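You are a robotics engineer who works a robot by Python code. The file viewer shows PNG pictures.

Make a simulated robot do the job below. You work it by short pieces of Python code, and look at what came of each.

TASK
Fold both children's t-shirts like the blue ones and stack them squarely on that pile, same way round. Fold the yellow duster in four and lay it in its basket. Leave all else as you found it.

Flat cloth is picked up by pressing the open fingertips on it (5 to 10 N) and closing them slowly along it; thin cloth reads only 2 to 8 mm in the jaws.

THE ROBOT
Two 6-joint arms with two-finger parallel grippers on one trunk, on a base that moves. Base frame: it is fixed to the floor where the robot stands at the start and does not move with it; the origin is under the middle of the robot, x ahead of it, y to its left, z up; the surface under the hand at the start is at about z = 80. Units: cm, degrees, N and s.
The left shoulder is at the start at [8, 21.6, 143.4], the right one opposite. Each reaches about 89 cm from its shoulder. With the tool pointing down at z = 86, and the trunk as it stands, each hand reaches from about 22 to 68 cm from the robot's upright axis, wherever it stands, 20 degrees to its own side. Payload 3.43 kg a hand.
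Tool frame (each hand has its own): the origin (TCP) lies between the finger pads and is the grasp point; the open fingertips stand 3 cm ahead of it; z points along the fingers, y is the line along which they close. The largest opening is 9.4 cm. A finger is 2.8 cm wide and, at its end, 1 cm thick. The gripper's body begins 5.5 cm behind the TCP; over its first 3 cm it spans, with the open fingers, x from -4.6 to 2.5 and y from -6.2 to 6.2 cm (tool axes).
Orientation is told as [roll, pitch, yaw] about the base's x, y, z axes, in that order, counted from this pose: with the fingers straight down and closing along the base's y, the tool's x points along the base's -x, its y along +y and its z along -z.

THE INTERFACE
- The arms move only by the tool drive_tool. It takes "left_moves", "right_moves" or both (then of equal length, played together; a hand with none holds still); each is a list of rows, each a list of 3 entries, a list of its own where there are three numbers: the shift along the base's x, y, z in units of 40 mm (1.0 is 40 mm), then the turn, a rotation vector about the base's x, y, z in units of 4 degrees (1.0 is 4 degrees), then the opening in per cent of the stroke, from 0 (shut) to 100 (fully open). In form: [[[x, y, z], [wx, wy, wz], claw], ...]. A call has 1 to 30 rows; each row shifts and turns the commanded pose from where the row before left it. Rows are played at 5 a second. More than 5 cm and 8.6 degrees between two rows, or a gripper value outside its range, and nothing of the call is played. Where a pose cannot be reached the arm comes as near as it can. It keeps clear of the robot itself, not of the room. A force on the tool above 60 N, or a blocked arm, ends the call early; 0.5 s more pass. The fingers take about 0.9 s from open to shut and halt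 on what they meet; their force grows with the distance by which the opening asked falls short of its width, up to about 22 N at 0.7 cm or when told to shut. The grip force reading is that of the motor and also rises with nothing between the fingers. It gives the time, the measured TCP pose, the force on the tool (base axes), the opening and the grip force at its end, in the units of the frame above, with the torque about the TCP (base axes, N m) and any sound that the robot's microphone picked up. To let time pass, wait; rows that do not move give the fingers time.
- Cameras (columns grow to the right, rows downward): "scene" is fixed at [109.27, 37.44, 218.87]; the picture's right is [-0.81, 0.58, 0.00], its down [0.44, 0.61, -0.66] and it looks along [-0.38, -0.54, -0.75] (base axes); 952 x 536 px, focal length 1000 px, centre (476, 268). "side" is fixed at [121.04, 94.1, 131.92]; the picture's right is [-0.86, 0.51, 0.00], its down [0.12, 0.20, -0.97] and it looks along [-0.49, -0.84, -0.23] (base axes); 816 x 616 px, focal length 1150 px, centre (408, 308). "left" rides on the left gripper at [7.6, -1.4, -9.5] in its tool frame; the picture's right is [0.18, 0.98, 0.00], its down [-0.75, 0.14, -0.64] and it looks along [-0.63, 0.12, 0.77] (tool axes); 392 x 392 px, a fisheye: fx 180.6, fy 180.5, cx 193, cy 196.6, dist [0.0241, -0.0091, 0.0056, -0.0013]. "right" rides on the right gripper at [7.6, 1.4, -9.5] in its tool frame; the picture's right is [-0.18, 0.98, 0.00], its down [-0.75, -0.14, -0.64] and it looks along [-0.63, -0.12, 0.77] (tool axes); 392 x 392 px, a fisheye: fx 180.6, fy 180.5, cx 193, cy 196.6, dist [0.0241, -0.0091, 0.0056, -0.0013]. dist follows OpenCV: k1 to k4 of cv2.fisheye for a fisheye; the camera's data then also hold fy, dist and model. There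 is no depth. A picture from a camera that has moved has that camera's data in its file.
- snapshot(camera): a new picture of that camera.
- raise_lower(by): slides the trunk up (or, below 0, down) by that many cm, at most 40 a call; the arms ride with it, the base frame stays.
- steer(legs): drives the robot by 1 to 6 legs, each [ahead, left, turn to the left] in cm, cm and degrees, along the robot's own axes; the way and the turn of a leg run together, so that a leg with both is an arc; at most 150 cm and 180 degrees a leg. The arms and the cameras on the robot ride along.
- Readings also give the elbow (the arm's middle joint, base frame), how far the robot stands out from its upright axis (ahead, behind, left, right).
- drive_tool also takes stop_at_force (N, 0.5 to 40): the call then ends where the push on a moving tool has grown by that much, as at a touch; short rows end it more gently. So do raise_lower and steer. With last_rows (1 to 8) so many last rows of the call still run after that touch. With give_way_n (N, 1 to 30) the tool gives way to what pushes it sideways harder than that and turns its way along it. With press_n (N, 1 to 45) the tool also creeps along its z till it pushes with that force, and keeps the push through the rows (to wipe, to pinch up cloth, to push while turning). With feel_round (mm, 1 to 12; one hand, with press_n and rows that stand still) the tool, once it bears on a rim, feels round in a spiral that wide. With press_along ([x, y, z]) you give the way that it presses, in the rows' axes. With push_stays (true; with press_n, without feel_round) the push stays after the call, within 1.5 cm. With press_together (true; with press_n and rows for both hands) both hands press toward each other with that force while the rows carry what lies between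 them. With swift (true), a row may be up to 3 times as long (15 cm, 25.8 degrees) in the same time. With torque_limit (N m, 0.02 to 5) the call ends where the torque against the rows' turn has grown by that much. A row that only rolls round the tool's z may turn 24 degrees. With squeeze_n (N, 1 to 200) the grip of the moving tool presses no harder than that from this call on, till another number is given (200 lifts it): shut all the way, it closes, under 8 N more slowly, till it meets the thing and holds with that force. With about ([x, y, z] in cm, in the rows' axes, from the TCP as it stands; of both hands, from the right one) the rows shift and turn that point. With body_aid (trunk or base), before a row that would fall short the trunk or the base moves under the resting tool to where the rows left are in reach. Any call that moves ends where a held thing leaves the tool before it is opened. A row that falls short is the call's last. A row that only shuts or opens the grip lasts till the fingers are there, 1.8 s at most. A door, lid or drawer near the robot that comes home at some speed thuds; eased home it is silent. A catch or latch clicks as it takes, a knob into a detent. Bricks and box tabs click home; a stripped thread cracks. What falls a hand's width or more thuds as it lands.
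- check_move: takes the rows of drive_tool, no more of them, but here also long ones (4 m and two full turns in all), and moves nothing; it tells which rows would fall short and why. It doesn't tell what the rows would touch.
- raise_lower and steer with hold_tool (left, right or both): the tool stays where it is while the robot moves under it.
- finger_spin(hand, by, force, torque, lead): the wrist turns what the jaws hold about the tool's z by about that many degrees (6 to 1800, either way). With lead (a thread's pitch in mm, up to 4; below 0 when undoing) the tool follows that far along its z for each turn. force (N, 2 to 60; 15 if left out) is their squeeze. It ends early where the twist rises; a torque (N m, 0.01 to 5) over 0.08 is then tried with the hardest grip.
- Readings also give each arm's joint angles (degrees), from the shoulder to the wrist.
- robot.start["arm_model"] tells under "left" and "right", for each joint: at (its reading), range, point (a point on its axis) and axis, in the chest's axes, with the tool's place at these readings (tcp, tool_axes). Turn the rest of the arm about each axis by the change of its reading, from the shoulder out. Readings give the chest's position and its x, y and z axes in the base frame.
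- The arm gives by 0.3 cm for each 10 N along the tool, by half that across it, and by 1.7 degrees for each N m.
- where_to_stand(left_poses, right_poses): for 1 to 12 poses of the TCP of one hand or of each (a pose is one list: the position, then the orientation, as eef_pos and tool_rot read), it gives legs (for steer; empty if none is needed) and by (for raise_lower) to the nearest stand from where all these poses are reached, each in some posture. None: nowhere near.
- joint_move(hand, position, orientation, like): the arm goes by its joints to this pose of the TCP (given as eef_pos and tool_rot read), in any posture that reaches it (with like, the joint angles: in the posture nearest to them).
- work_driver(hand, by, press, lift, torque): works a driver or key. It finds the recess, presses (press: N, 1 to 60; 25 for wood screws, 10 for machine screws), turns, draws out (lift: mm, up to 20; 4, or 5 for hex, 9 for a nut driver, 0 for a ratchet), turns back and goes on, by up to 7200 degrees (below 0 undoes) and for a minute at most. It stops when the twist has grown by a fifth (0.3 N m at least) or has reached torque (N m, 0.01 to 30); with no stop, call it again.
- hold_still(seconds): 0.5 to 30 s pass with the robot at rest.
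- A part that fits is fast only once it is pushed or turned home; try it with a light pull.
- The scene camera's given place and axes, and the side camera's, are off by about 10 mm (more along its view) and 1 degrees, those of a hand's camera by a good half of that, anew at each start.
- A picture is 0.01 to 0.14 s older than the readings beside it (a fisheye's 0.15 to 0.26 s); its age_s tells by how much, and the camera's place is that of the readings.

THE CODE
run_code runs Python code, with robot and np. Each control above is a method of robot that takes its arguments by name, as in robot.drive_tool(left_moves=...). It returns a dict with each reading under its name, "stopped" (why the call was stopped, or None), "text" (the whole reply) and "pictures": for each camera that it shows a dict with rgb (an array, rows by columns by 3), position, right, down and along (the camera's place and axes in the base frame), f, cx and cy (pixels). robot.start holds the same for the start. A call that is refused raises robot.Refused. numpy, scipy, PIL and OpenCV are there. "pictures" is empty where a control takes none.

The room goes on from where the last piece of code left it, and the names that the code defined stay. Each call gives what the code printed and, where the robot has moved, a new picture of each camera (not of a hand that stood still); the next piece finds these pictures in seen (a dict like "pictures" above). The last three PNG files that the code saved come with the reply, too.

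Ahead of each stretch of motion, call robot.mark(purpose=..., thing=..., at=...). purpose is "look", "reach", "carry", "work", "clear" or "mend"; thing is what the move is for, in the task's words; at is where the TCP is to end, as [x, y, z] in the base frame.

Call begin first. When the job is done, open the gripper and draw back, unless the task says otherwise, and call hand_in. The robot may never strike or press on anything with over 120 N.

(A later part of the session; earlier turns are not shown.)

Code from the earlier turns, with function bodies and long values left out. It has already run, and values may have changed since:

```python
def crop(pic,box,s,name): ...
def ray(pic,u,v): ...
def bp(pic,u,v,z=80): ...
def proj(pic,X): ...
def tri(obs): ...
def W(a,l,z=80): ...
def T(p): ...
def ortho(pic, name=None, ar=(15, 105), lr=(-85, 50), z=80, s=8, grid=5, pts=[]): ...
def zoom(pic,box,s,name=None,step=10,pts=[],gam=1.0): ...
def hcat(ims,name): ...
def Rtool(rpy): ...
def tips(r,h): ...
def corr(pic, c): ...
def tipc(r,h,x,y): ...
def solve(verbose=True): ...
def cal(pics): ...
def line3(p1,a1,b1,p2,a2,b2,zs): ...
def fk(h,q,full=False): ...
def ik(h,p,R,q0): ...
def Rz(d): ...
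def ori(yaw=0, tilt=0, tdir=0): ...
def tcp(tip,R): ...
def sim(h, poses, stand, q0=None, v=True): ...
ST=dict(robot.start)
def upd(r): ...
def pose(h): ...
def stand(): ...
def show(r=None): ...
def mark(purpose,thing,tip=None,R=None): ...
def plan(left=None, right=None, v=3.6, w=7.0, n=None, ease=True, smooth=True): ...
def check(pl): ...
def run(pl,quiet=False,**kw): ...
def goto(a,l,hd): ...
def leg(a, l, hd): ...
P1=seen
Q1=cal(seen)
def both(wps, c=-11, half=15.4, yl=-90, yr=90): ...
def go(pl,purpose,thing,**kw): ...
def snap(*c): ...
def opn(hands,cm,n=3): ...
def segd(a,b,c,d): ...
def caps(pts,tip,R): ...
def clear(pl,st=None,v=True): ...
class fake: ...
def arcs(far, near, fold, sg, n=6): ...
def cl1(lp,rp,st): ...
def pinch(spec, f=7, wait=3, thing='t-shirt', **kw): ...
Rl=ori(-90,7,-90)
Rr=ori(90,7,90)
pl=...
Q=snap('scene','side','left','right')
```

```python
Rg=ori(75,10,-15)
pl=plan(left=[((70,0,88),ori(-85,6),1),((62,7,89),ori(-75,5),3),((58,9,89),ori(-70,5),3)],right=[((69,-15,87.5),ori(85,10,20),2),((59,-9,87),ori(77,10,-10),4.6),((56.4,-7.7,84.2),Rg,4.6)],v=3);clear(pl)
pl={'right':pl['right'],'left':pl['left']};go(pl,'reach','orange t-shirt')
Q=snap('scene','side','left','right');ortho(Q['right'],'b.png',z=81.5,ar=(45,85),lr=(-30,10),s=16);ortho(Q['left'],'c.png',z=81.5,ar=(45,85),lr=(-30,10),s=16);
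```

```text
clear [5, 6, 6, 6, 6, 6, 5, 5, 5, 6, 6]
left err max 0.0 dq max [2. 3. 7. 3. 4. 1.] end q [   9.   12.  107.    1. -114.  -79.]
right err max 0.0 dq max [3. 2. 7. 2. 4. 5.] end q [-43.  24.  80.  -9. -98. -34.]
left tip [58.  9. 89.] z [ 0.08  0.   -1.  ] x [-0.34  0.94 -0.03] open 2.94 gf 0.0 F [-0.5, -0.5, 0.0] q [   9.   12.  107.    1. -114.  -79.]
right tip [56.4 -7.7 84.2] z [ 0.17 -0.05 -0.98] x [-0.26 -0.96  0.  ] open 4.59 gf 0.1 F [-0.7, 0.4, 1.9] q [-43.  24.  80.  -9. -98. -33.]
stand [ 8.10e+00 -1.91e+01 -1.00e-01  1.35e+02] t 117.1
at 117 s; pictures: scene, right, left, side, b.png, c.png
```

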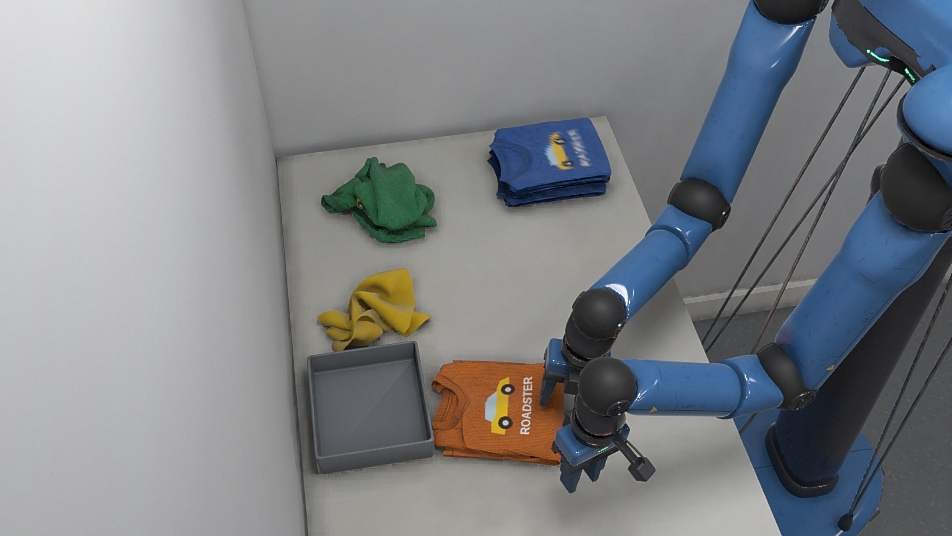

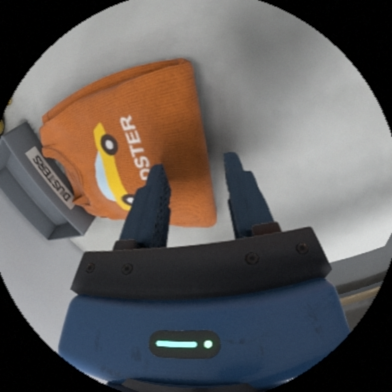

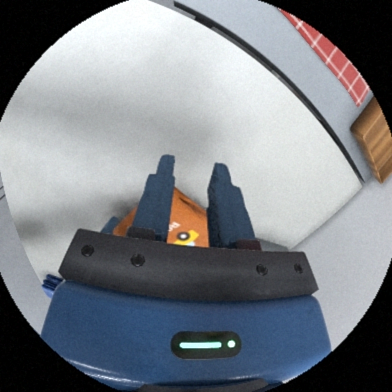

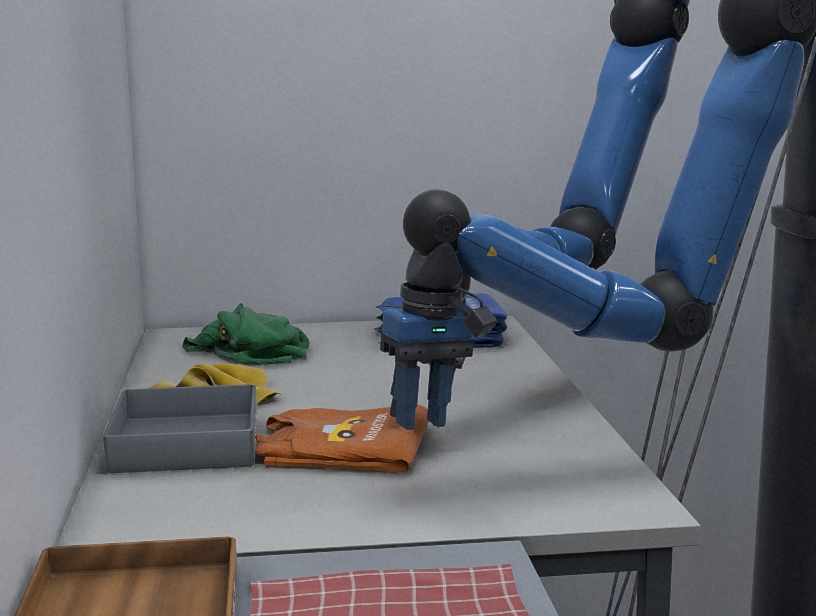

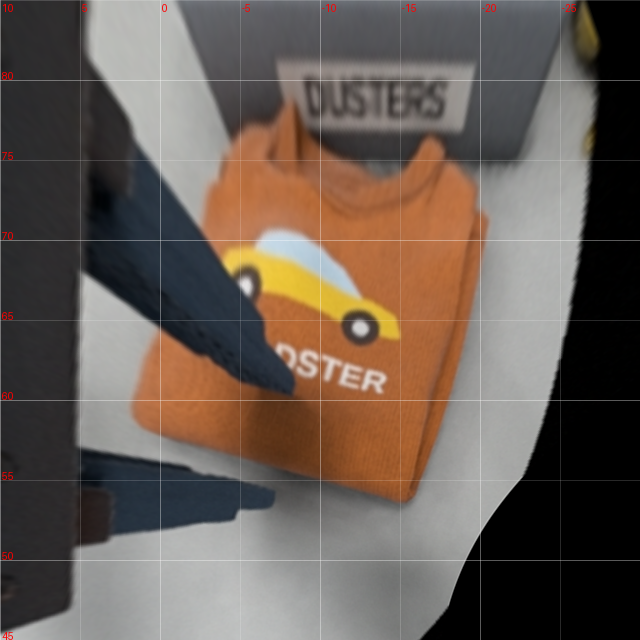

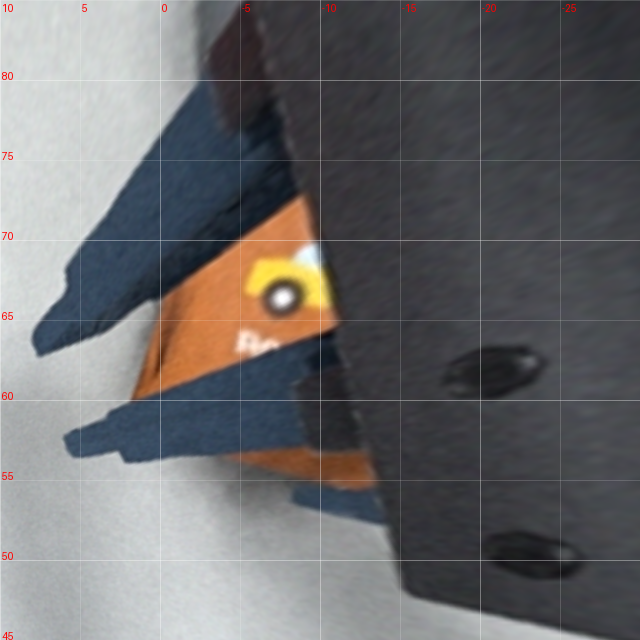

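```python
pinch({'right':((.1,.4,-3.0),(1.6,-.43,0))},thing='orange t-shirt',wait=4);
```

```text
left tip [58.   9.  89.1] z [ 0.08  0.   -1.  ] x [-0.34  0.94 -0.03] open 2.94 gf 0.1 F [-0.5, -0.4, -0.2] q [   9.   12.  107.    1. -114.  -79.]
right tip [58.2 -7.7 80.6] z [ 0.17 -0.05 -0.98] x [-0.26 -0.96  0.  ] open 0.5 gf 5.0 F [-1.7, 0.1, 6.9] q [-42.  26.  70.  -9. -90. -33.]
stand [ 8.00e+00 -1.91e+01 -1.00e-01  1.35e+02] t 125.5
at 126 s; pictures: scene, right, side
```

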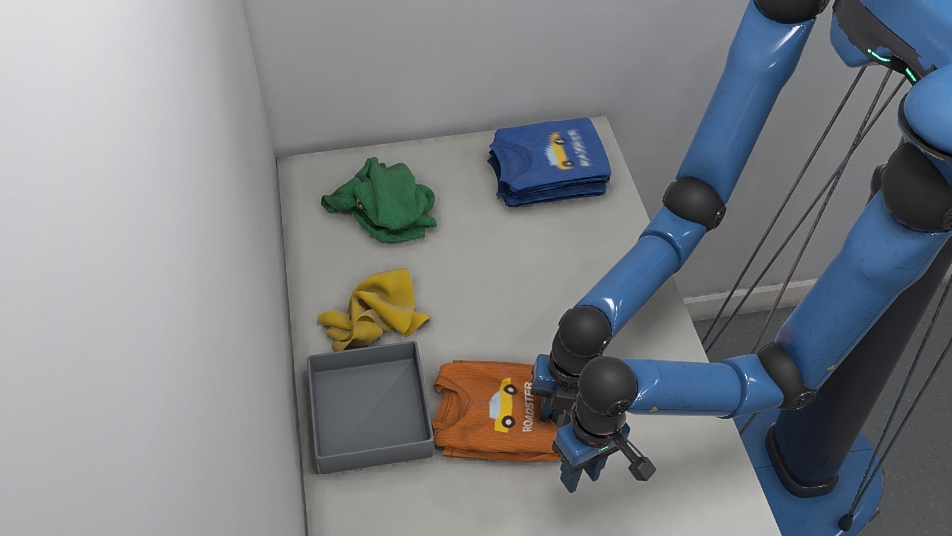

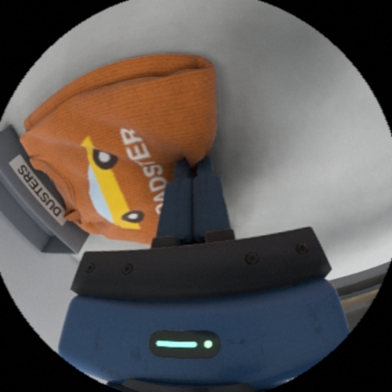

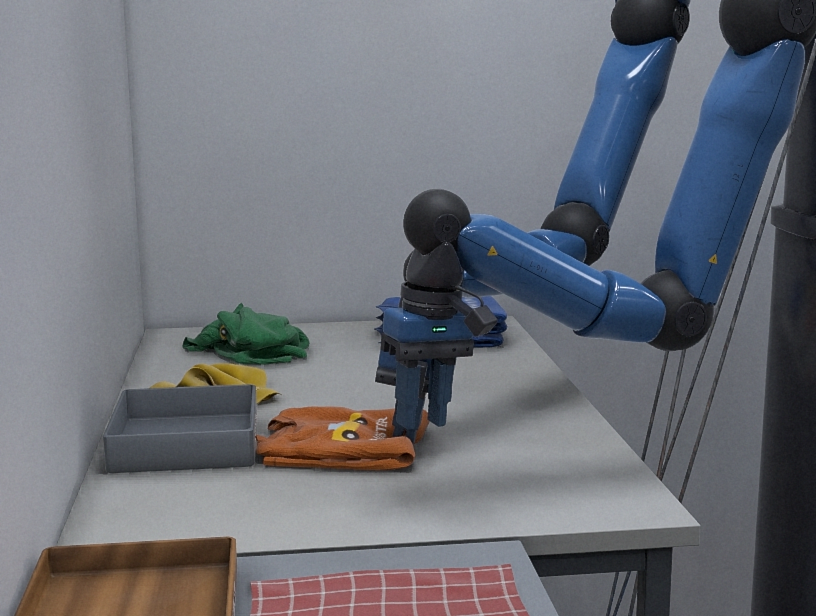

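```python
carry=[((57,-8.5,87),ori(76,18,-14)),((58,-17,98),ori(82,38,-8)),((60,-38,106),ori(90,48)),((56,-56,108),ori(90,50)),((54,-64.2,108),ori(90,50))]
lay=[((51,-64.2,104),ori(90,48)),((45,-64.2,97),ori(90,42)),((40,-64.2,91.5),ori(90,35)),((37,-64.2,87.5),ori(90,30))]
pl=plan(right=carry,v=3.2);clear(pl);check(pl)
pl=plan(right=carry+lay,v=4.8,ease=False);clear(pl);check(pl)
sim('right',lay,stand(),ST['right_joint angles']);
```

```text
clear [5, 5, 6, 6, 7, 9, 11, 14, 16, 19, 22, 25, 28, 31, 33, 33, 33, 33, 33, 33, 33, 33, 33, 33, 33]
left err max 0.0 dq max [0. 0. 0. 0. 0. 0.] end q [   9.   12.  107.    1. -114.  -79.]
right err max 0.0 dq max [7. 3. 7. 5. 4. 5.] end q [  49.    9.  135.   37. -103. -118.]
24 rows: every row is in reach
clear [5, 6, 6, 8, 11, 14, 17, 21, 25, 29, 33, 33, 33, 33, 33, 33, 33, 33, 33, 33, 33, 33, 33, 32, 32]
left err max 0.0 dq max [0. 0. 0. 0. 0. 0.] end q [   9.   12.  107.    1. -114.  -79.]
right err max 0.0 dq max [ 9.  6. 12.  7.  6.  7.] end q [  68.  -14.  127.   28.  -99. -150.]
24 rows: right hand would fall short: row 24 (row 24: the arm would meet the robot's body; short by 3.4 cm and 4.0 degrees; the last pose is in reach with the trunk moved by -5.0 cm; with body_aid the robot looks for a place from which the rows are in reach)
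right [ 51. -64. 104.] q [  53.    2.  135.   37. -101. -124.] err 0.0 elb [ 19. -45.  99.] wr [ 34. -64. 120.]
right [ 45. -64.  97.] q [  60.   -7.  133.   36. -100. -135.] err 0.0 elb [ 16. -40.  99.] wr [ 29. -64. 114.]
right [ 40. -64.  92.] q [  66.  -12.  130.   32. -101. -145.] err 0.0 elb [ 14. -37.  99.] wr [ 27. -64. 111.]
right [ 37. -64.  88.] q [  68.  -14.  127.   28.  -99. -150.] err 0.0 elb [ 14. -36.  99.] wr [ 25. -64. 108.]
at 126 s; pictures: scene, side
```

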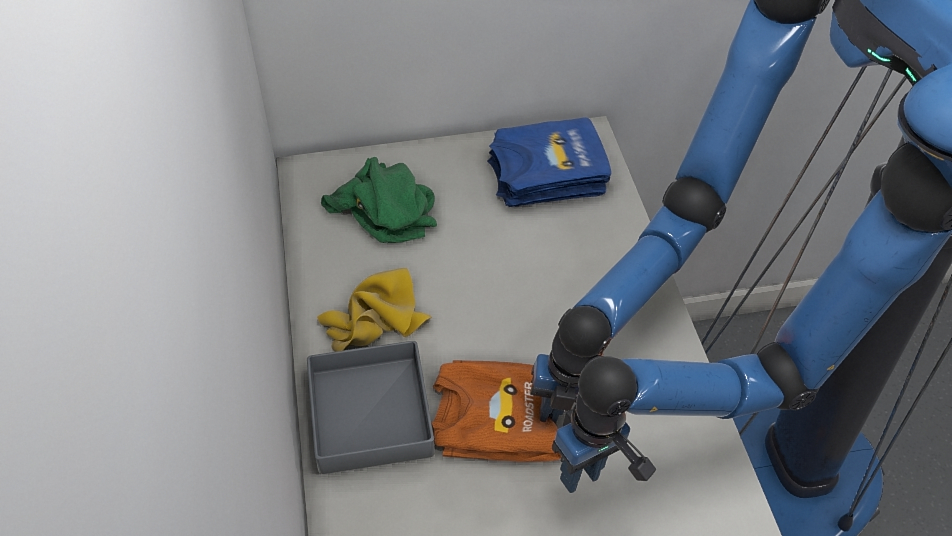

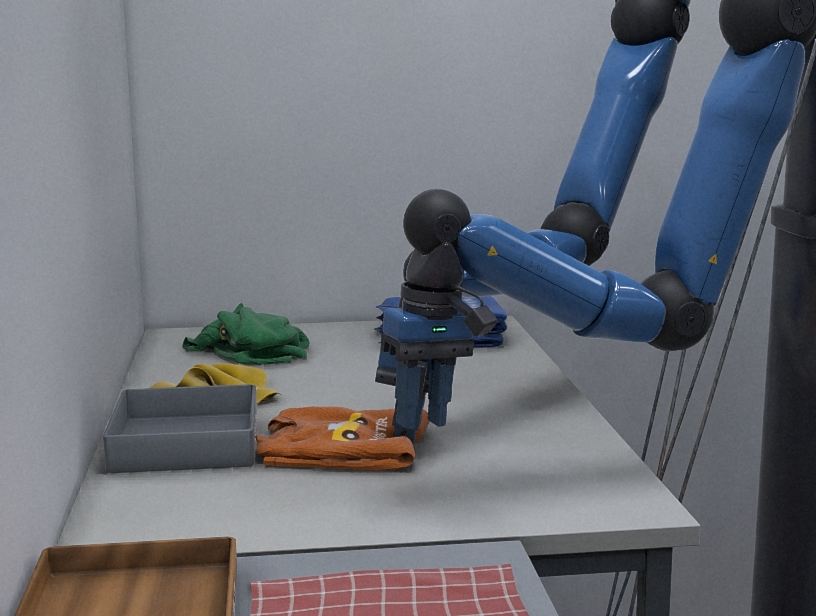

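```python
go(plan(right=carry[:3],v=2.8),'carry','orange t-shirt')
Q=snap('scene','side','right');zoom(Q['side'],(290,170,500,400),4,'b.png',step=20,gam=.8)
```

```text
left tip [58.  9. 89.] z [ 0.08  0.   -1.  ] x [-0.34  0.94 -0.02] open 2.94 gf 0.1 F [0.9, -1.1, 0.7] q [   9.   12.  107.    1. -114.  -79.]
right tip [ 60.  -38.2 105.7] z [ 0.74 -0.   -0.67] x [ 0.   -1.    0.01] open 0.47 gf 4.2 F [-0.8, 0.6, 2.4] q [ -6.   1. 141.  -4. -94. -87.]
stand [ 8.00e+00 -1.91e+01 -1.00e-01  1.35e+02] t 129.3
at 130 s; pictures: scene, right, side, b.png
```

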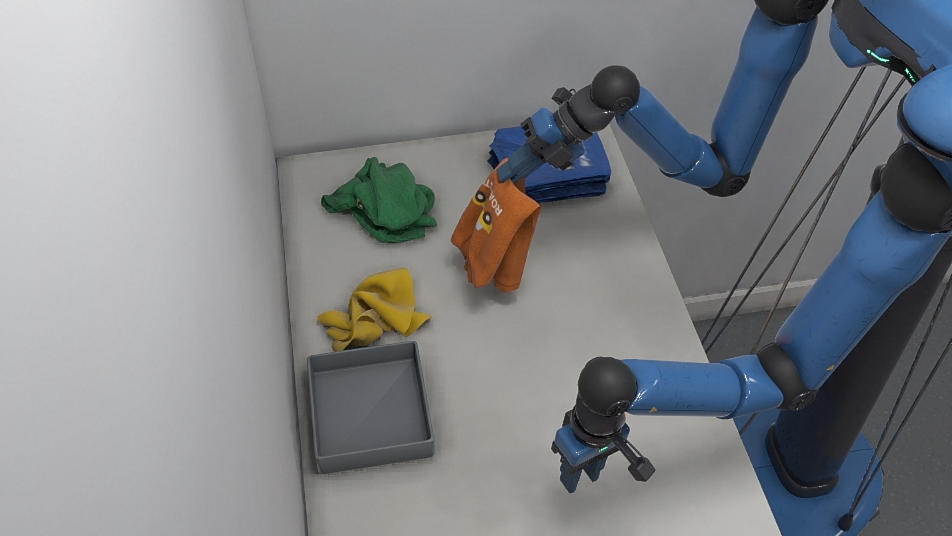

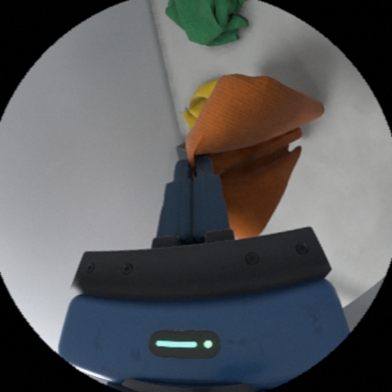

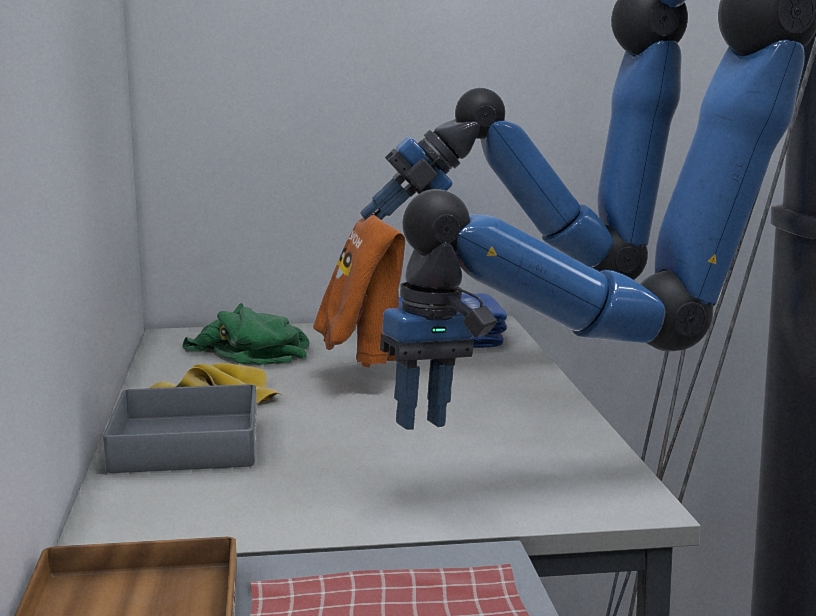

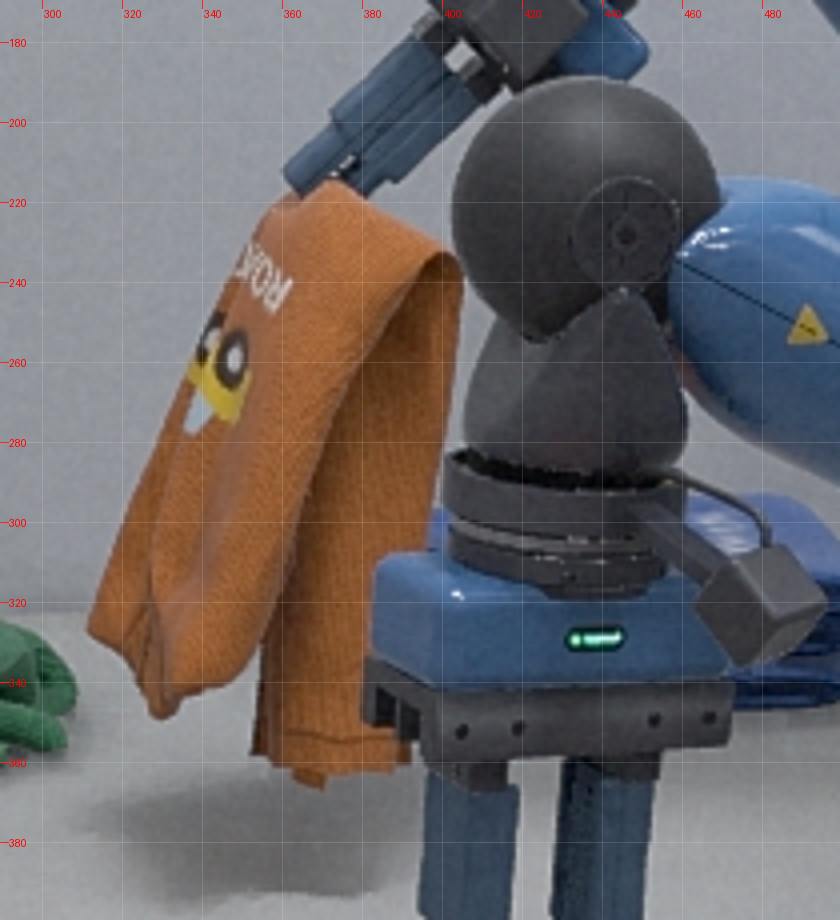

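```python
zoom(Q['scene'],(435,150,555,305),6,'a.png',step=20,gam=.8)
for n,ob in dict(hemL=[(Q['scene'],512,290),(Q['side'],388,361)],foldL=[(Q['scene'],539,205),(Q['side'],402,232)],colR=[(Q['scene'],451,240),(Q['side'],311,327)],colL=[(Q['scene'],477,287),(Q['side'],330,349)]).items():
    X,e=tri(ob);print(n,T(X).round(1),e)
ortho(Q1['right'],'b.png',z=85.6,ar=(28,62),lr=(-80,-48),s=16);ortho(Q['scene'] if 0 else cal(P1)['scene'],None)
```

```text
hemL [ 58.4 -31.1  85.2] [array([ 4.7, -1. ]), array([-5.5,  1. ])]
foldL [ 55.2 -31.8 104.6] [array([-0.2,  0. ]), array([0.3, 0. ])]
colR [ 68.3 -41.8  88.3] [array([-1.1,  0.2]), array([ 1.4, -0.2])]
colL [ 65.9 -30.7  87.6] [array([-1.9,  0.4]), array([ 2.4, -0.4])]
at 130 s; pictures: a.png, b.png
```

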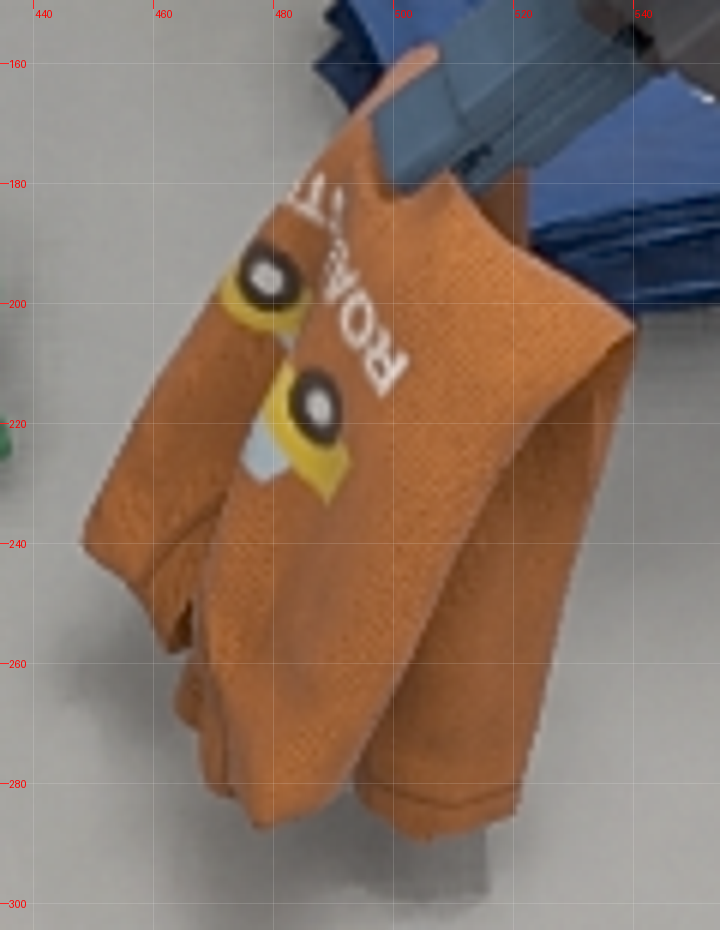

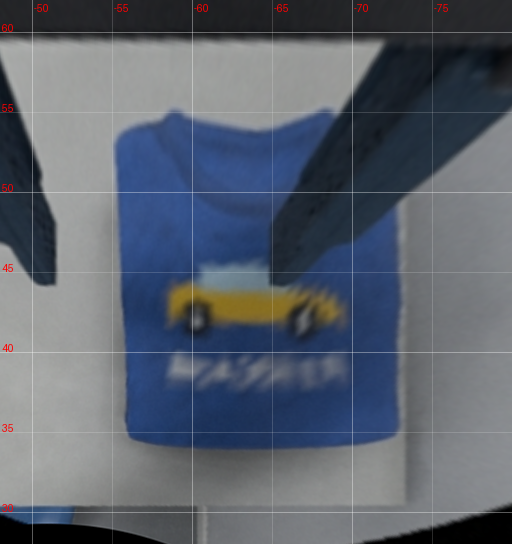

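```python
go(plan(right=[((57.5,-50,108.8),ori(90,50)),((54.8,-64.2,108.6),ori(90,50))],v=2.2),'carry','orange t-shirt',quiet=True)
lay=[((51.5,-64.2,105.6),ori(90,48)),((46,-64.2,101),ori(90,42)),((41.3,-64.2,95.5),ori(90,33)),((38.3,-64.2,90.8),ori(90,25)),((37.2,-64.2,87.8),ori(90,21))]
pl=plan(right=lay,v=1.7);check(pl)
go(pl,'carry','orange t-shirt')
Q=snap('scene','side','right');zoom(Q['side'],(350,230,550,370),5,'b.png',step=20,gam=.8);ortho(Q['scene'],'a.png',z=87,ar=(28,62),lr=(-80,-48),s=20);
```

```text
18 rows: every row is in reach
left tip [58.  9. 89.] z [ 0.08  0.   -1.  ] x [-0.34  0.94 -0.03] open 2.94 gf 0.0 F [0.9, -1.2, 0.6] q [   9.   12.  107.    1. -114.  -79.]
right tip [ 37.2 -64.2  87.9] z [ 0.36  0.01 -0.93] x [ 0.   -1.   -0.01] open 0.47 gf 4.4 F [0.8, 0.0, 2.8] q [  62.  -11.  128.   20. -106. -145.]
stand [ 8.00e+00 -1.91e+01 -1.00e-01  1.35e+02] t 138.9
at 139 s; pictures: scene, right, side, b.png, a.png
```

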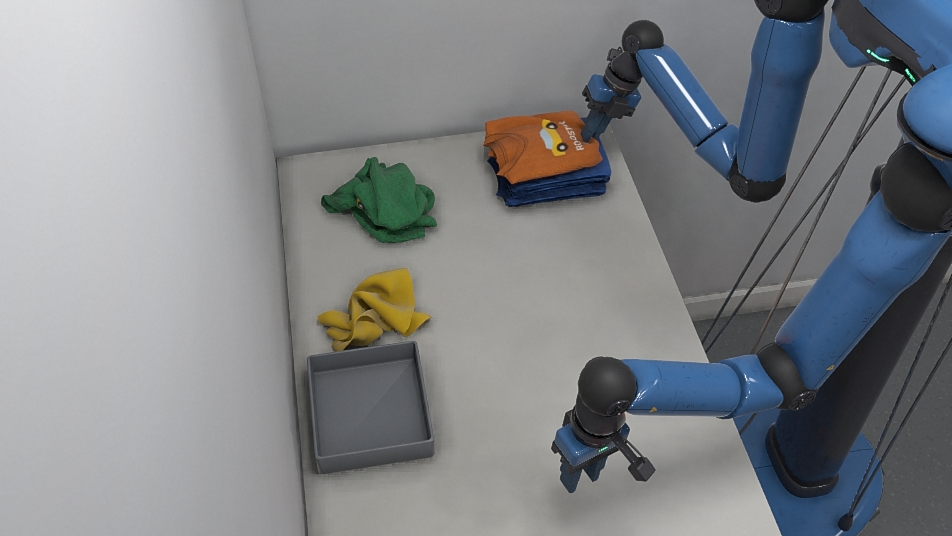

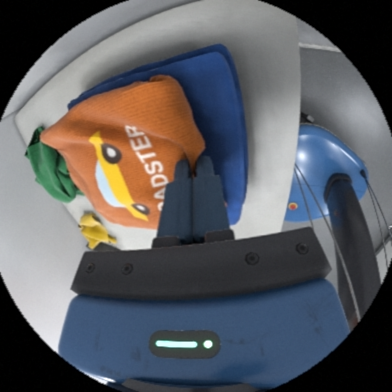

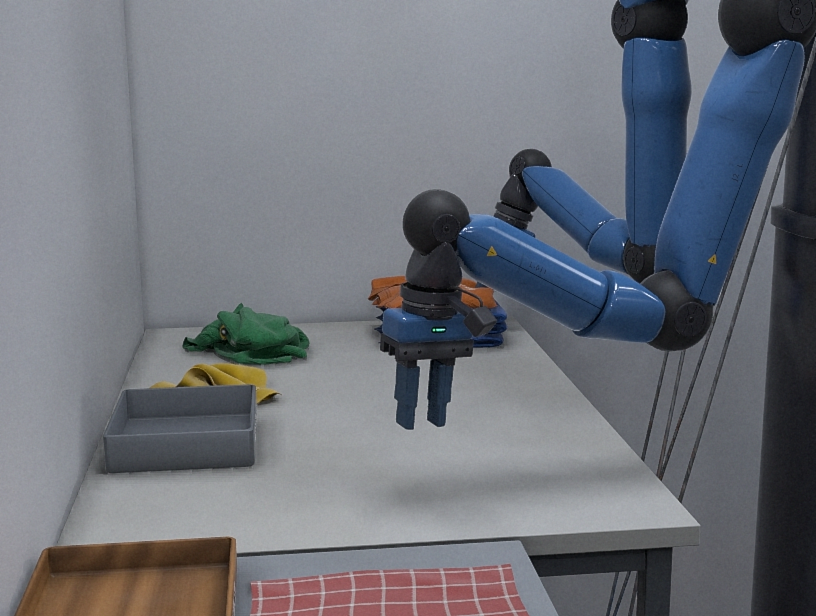

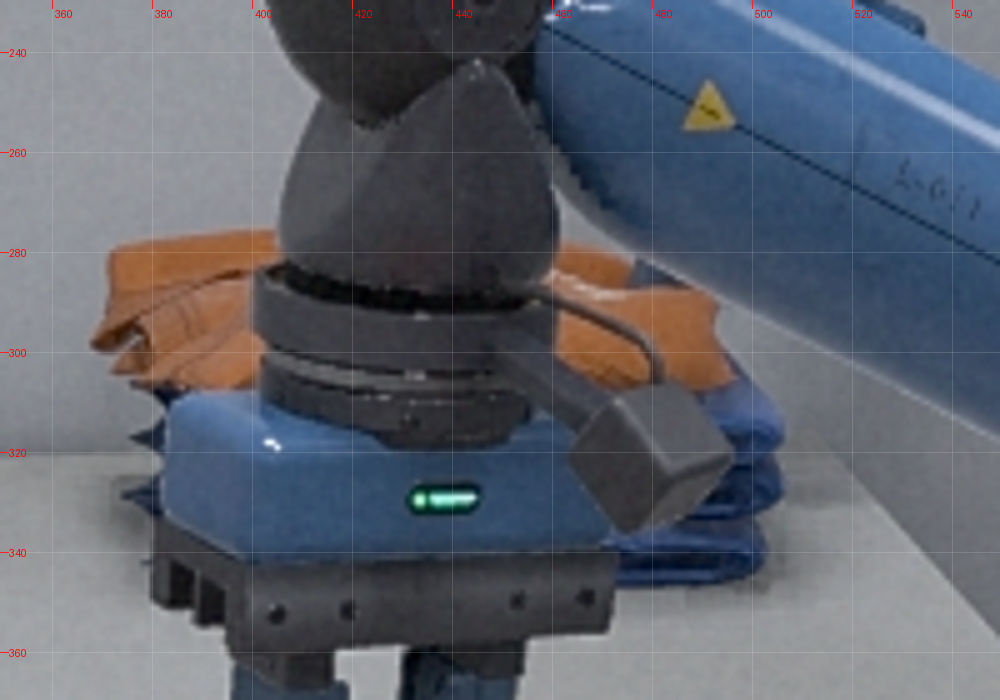

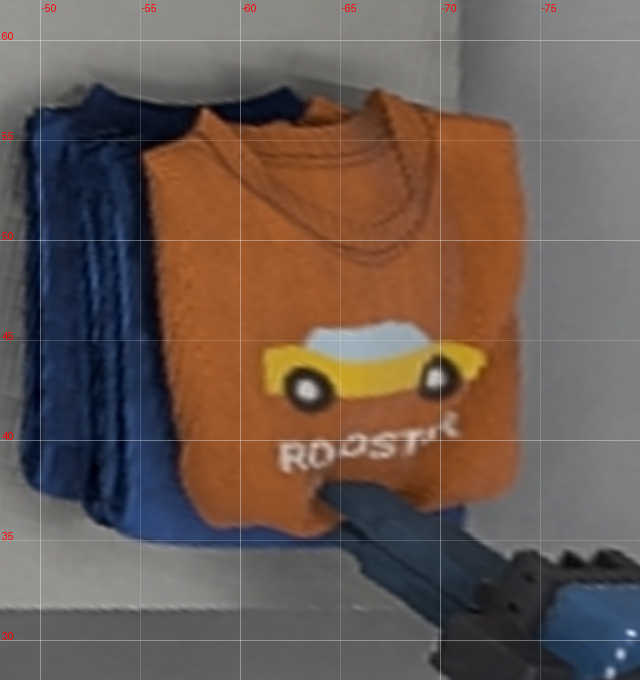

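```python
ortho(Q['right'],'a.png',z=86,ar=(28,62),lr=(-80,-48),s=20);zoom(Q['right'],(10,30,260,250),4,'b.png',step=20)
for n,ob in dict(colR=[(Q['scene'],484,146),(Q['side'],368,298.5)],shR=[(Q['scene'],486,122),(Q['side'],372,280),(Q['right'],41,137)],wheelR=[(Q['scene'],552,126),(Q['right'],112,155)],wheelL=[(Q['scene'],562,148),(Q['right'],139,211)]).items():
    X,e=tri(ob);print(n,T(X).round(1),e)
```

```text
colR [ 57.4 -66.6  86.9] [array([-0.2,  0. ]), array([ 0.4, -0. ])]
shR [ 56.3 -70.4  89.5] [array([-0.1,  0.9]), array([ 0.6, -0. ]), array([-1.3, -0.2])]
wheelR [ 43.7 -66.8  89.5] [array([0.6, 0.5]), array([-1.7, -0.4])]
wheelL [ 43.4 -60.3  89.6] [array([ 0. , -0.1]), array([0., 0.])]
at 139 s; pictures: a.png, b.png
```

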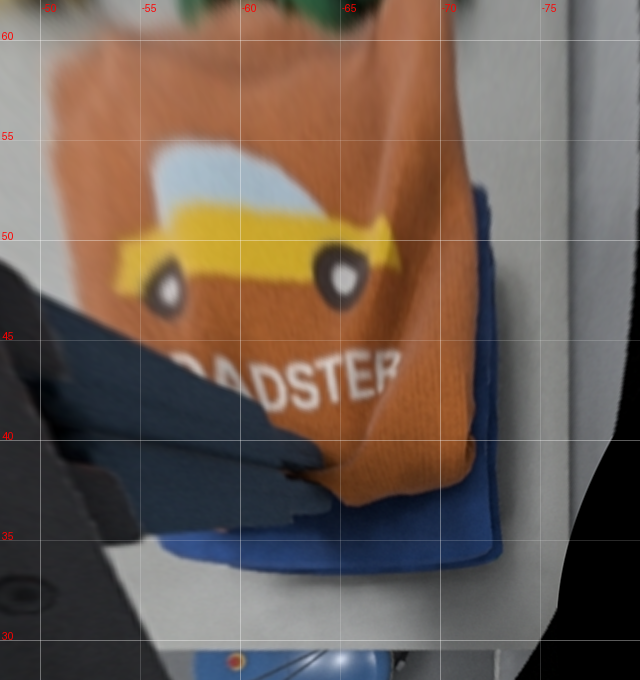

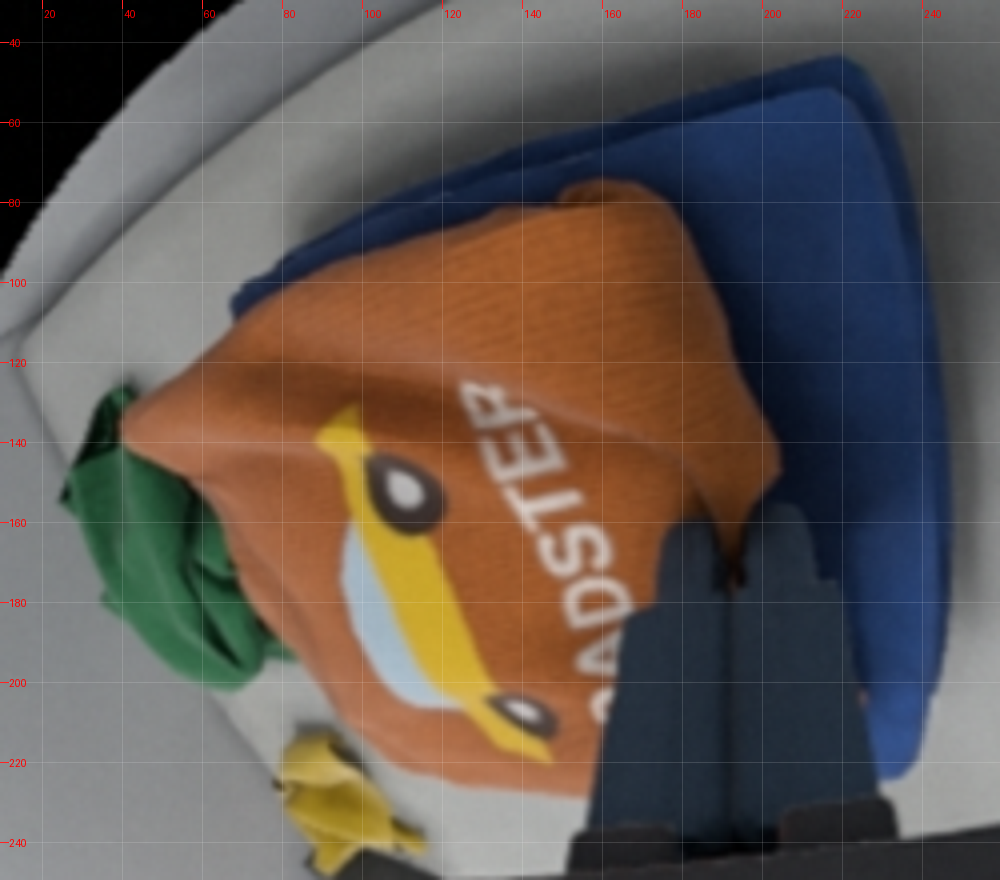

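```python
go(plan(right=[((36.2,-64.6,87.6),ori(87,18)),((35.4,-64.7,87.2),ori(84,16))],v=1,w=3),'carry','orange t-shirt',quiet=True)
pl=plan(right=[((35.5,-64.7,87.7),None,2.2),((35.5,-64.7,88.3),None,4.5),((35,-64.2,93),ori(86,18),4.5)],v=1.4)
go(pl,'clear','orange t-shirt')
Q=snap('scene','side','right');zoom(Q['side'],(350,230,550,370),5,'b.png',step=20,gam=.8);ortho(Q['scene'],'a.png',z=88,ar=(28,62),lr=(-80,-48),s=20);
```

```text
NOT RUN right hand would fall short: row 5 (row 5: joint 5 at its end (1 is at the shoulder); short by 1.2 cm and 1.0 degrees; the last pose is in reach with the trunk moved by 5.0 cm; with body_aid the robot looks for a place from which the rows are in reach)
Traceback (most recent call last):
  File "code53", line 4, in <module>
    go(pl,'clear','orange t-shirt')
    ~~^^^^^^^^^^^^^^^^^^^^^^^^^^^^^
  File "code14", line 6, in go
    if not t['text'].startswith('every row is in reach'): print('NOT RUN',t['text']);raise SystemError('unreachable')
                                                                                     ^^^^^^^^^^^^^^^^^^^^^^^^^^^^^^^^
SystemError: unreachable
at 143 s; pictures: scene, right, side
```

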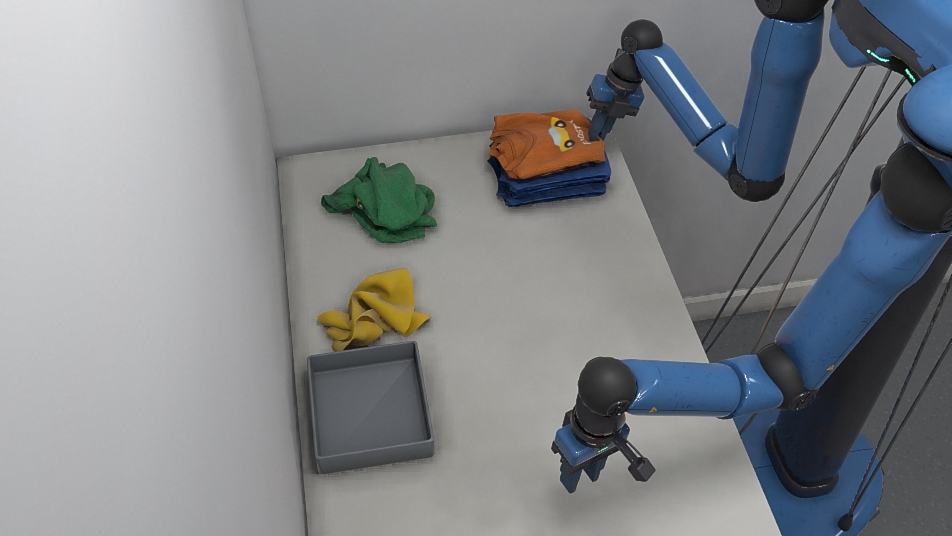

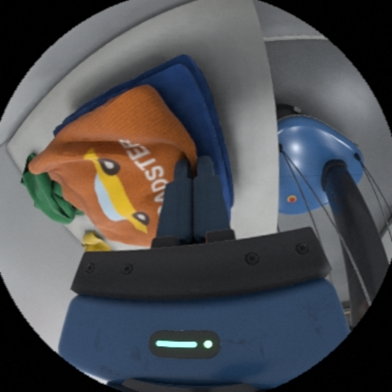

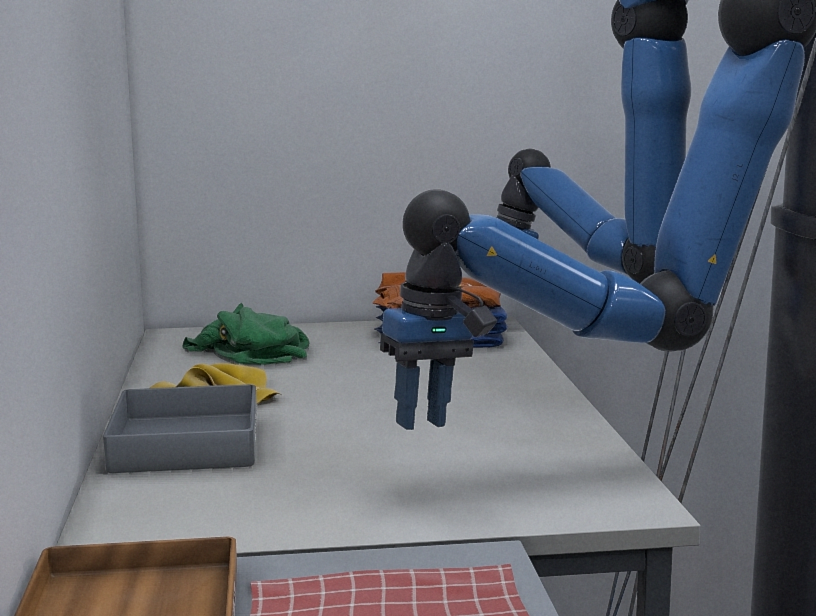

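```python
pl=plan(right=[((35.5,-64.7,87.6),None,2.2),((35.5,-64.7,88.1),None,4.5)],n=4,ease=False)
go(pl,'clear','orange t-shirt',quiet=True)
mark('clear','orange t-shirt',(35.5,-64.7,99))
show(upd(robot.raise_lower(by=11)))
Q=snap('scene','side','right');zoom(Q['side'],(350,240,550,370),5,'b.png',step=20,gam=.8);ortho(Q['scene'],'a.png',z=88,ar=(28,62),lr=(-80,-48),s=20);ortho(Q['right'],'c.png',z=88,ar=(28,62),lr=(-80,-48),s=20);
```

```text
left tip [58.   9.  99.9] z [ 0.08  0.   -1.  ] x [-0.34  0.94 -0.03] open 2.94 gf 0.0 F [0.9, -0.8, -0.2] q [   9.   12.  107.    1. -114.  -79.]
right tip [ 35.4 -64.7  99. ] z [ 0.28  0.   -0.96] x [-0.1  -0.99 -0.03] open 4.53 gf 0.0 F [-1.3, -0.2, 0.4] q [  62.  -10.  128.   15. -110. -140.]
stand [ 8.000e+00 -1.910e+01 -1.000e-01  1.461e+02] t 145.8
at 146 s; pictures: scene, right, left, side, b.png, a.png, c.png
```

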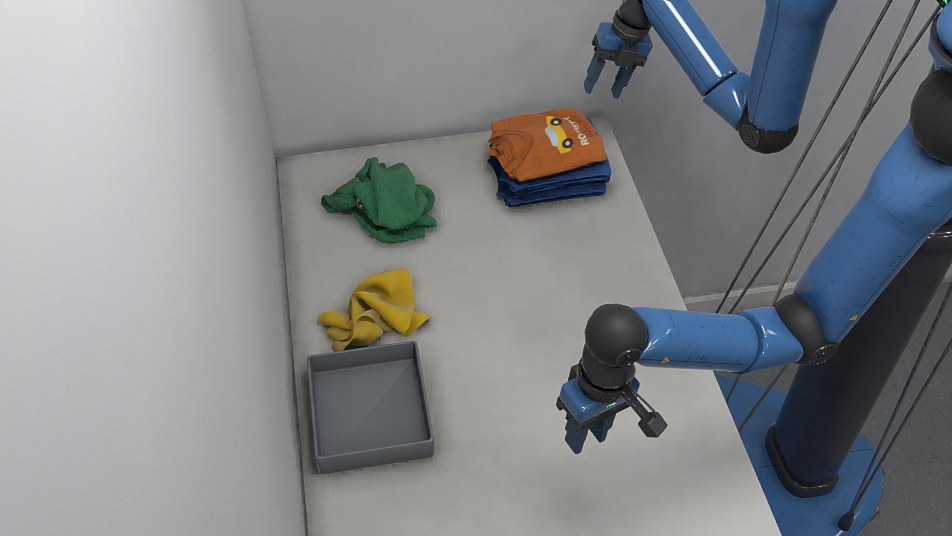

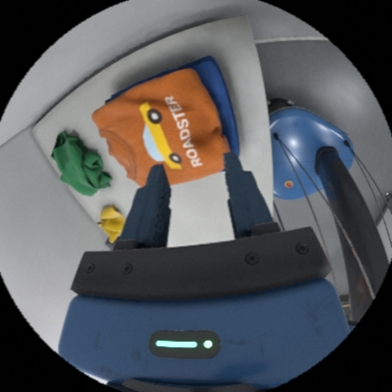

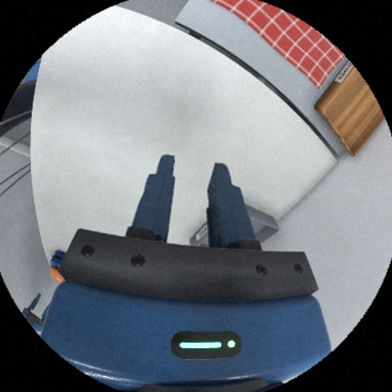

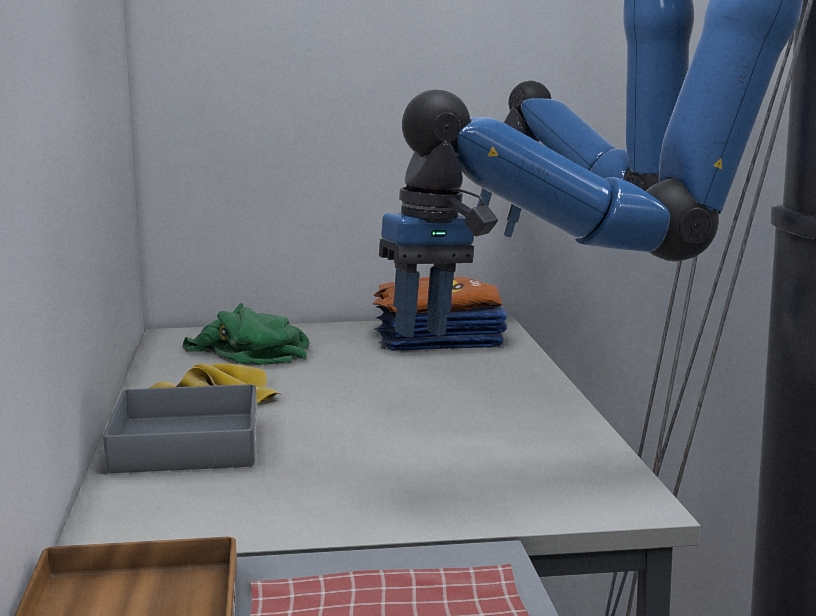

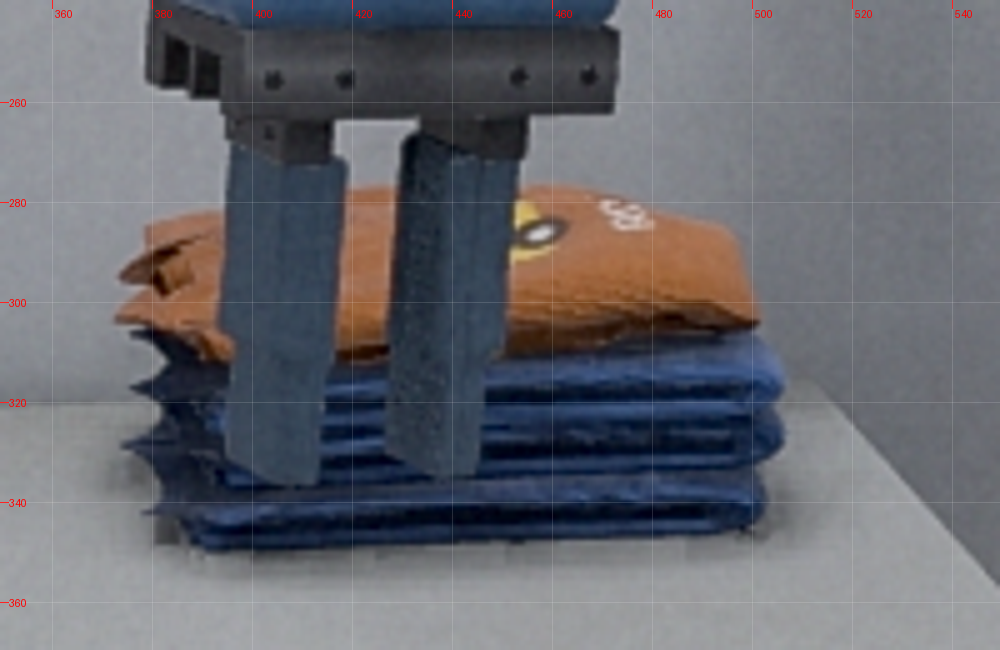

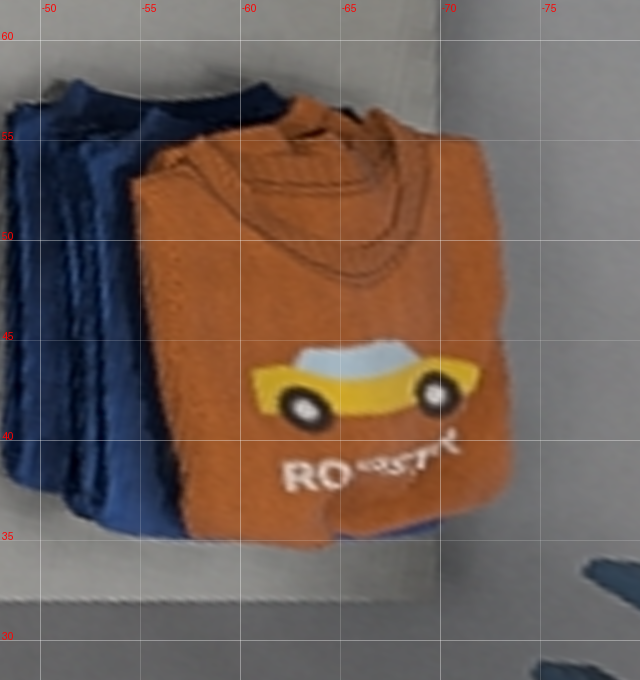

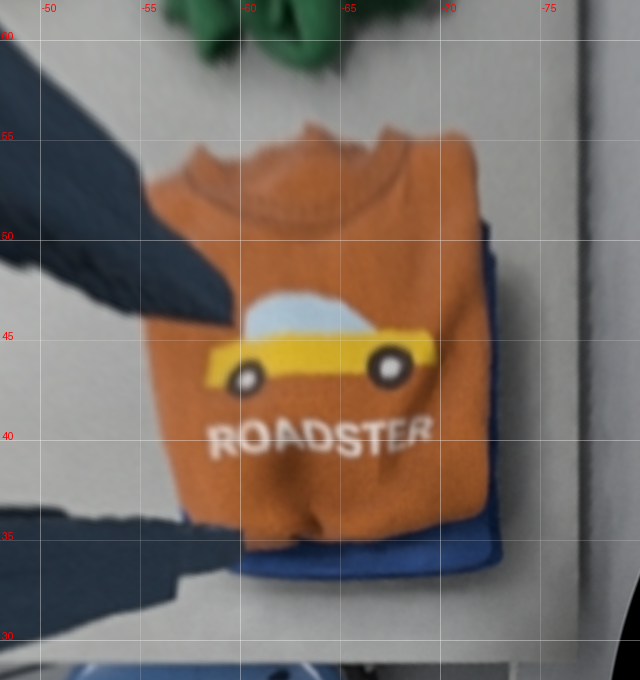

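```python
hcat([zoom(Q['right'],(85,50,245,195),5,step=20),zoom(Q['right'],(45,120,120,205),7,step=20,gam=.8)],'a.png')
zoom(Q['scene'],(480,100,620,212),7,'b.png',step=20,gam=.8)
for n,ob in dict(wheelR=[(Q['scene'],555,121.5),(Q['right'],154.5,116.5)],wheelL=[(Q['scene'],567,143),(Q['right'],175.5,158.5),(Q['side'],457.5,286)],gcorner=[(Q['scene'],424,236),(Q['side'],290,361.5)],gcorner2=[(Q['scene'],424,228),(Q['side'],290,356)],gslv=[(Q['scene'],323,196),(Q['side'],185,337)],gtop=[(Q['scene'],368,158),(Q['side'],240.5,303)]).items():
    X,e=tri(ob);print(n,T(X).round(1),e)
```

```text
wheelR [ 42.8 -67.8  89.7] [array([0.8, 0.4]), array([-1.4, -0.2])]
wheelL [ 42.1 -61.2  89.8] [array([0.5, 0.2]), array([-1.1, -0.1]), array([0.5, 0.1])]
gcorner [ 71.9 -51.3  80.1] [array([ 0., -0.]), array([0.1, 0. ])]
gcorner2 [ 71.7 -52.8  80.7] [array([-0.5,  0.1]), array([ 0.7, -0.1])]
gslv [ 89.7 -63.9  81.8] [array([-0.1, -0. ]), array([0.2, 0. ])]
gtop [ 80.1 -67.8  86.6] [array([ 0.1, -0.1]), array([0. , 0.1])]
at 146 s; pictures: a.png, b.png
```

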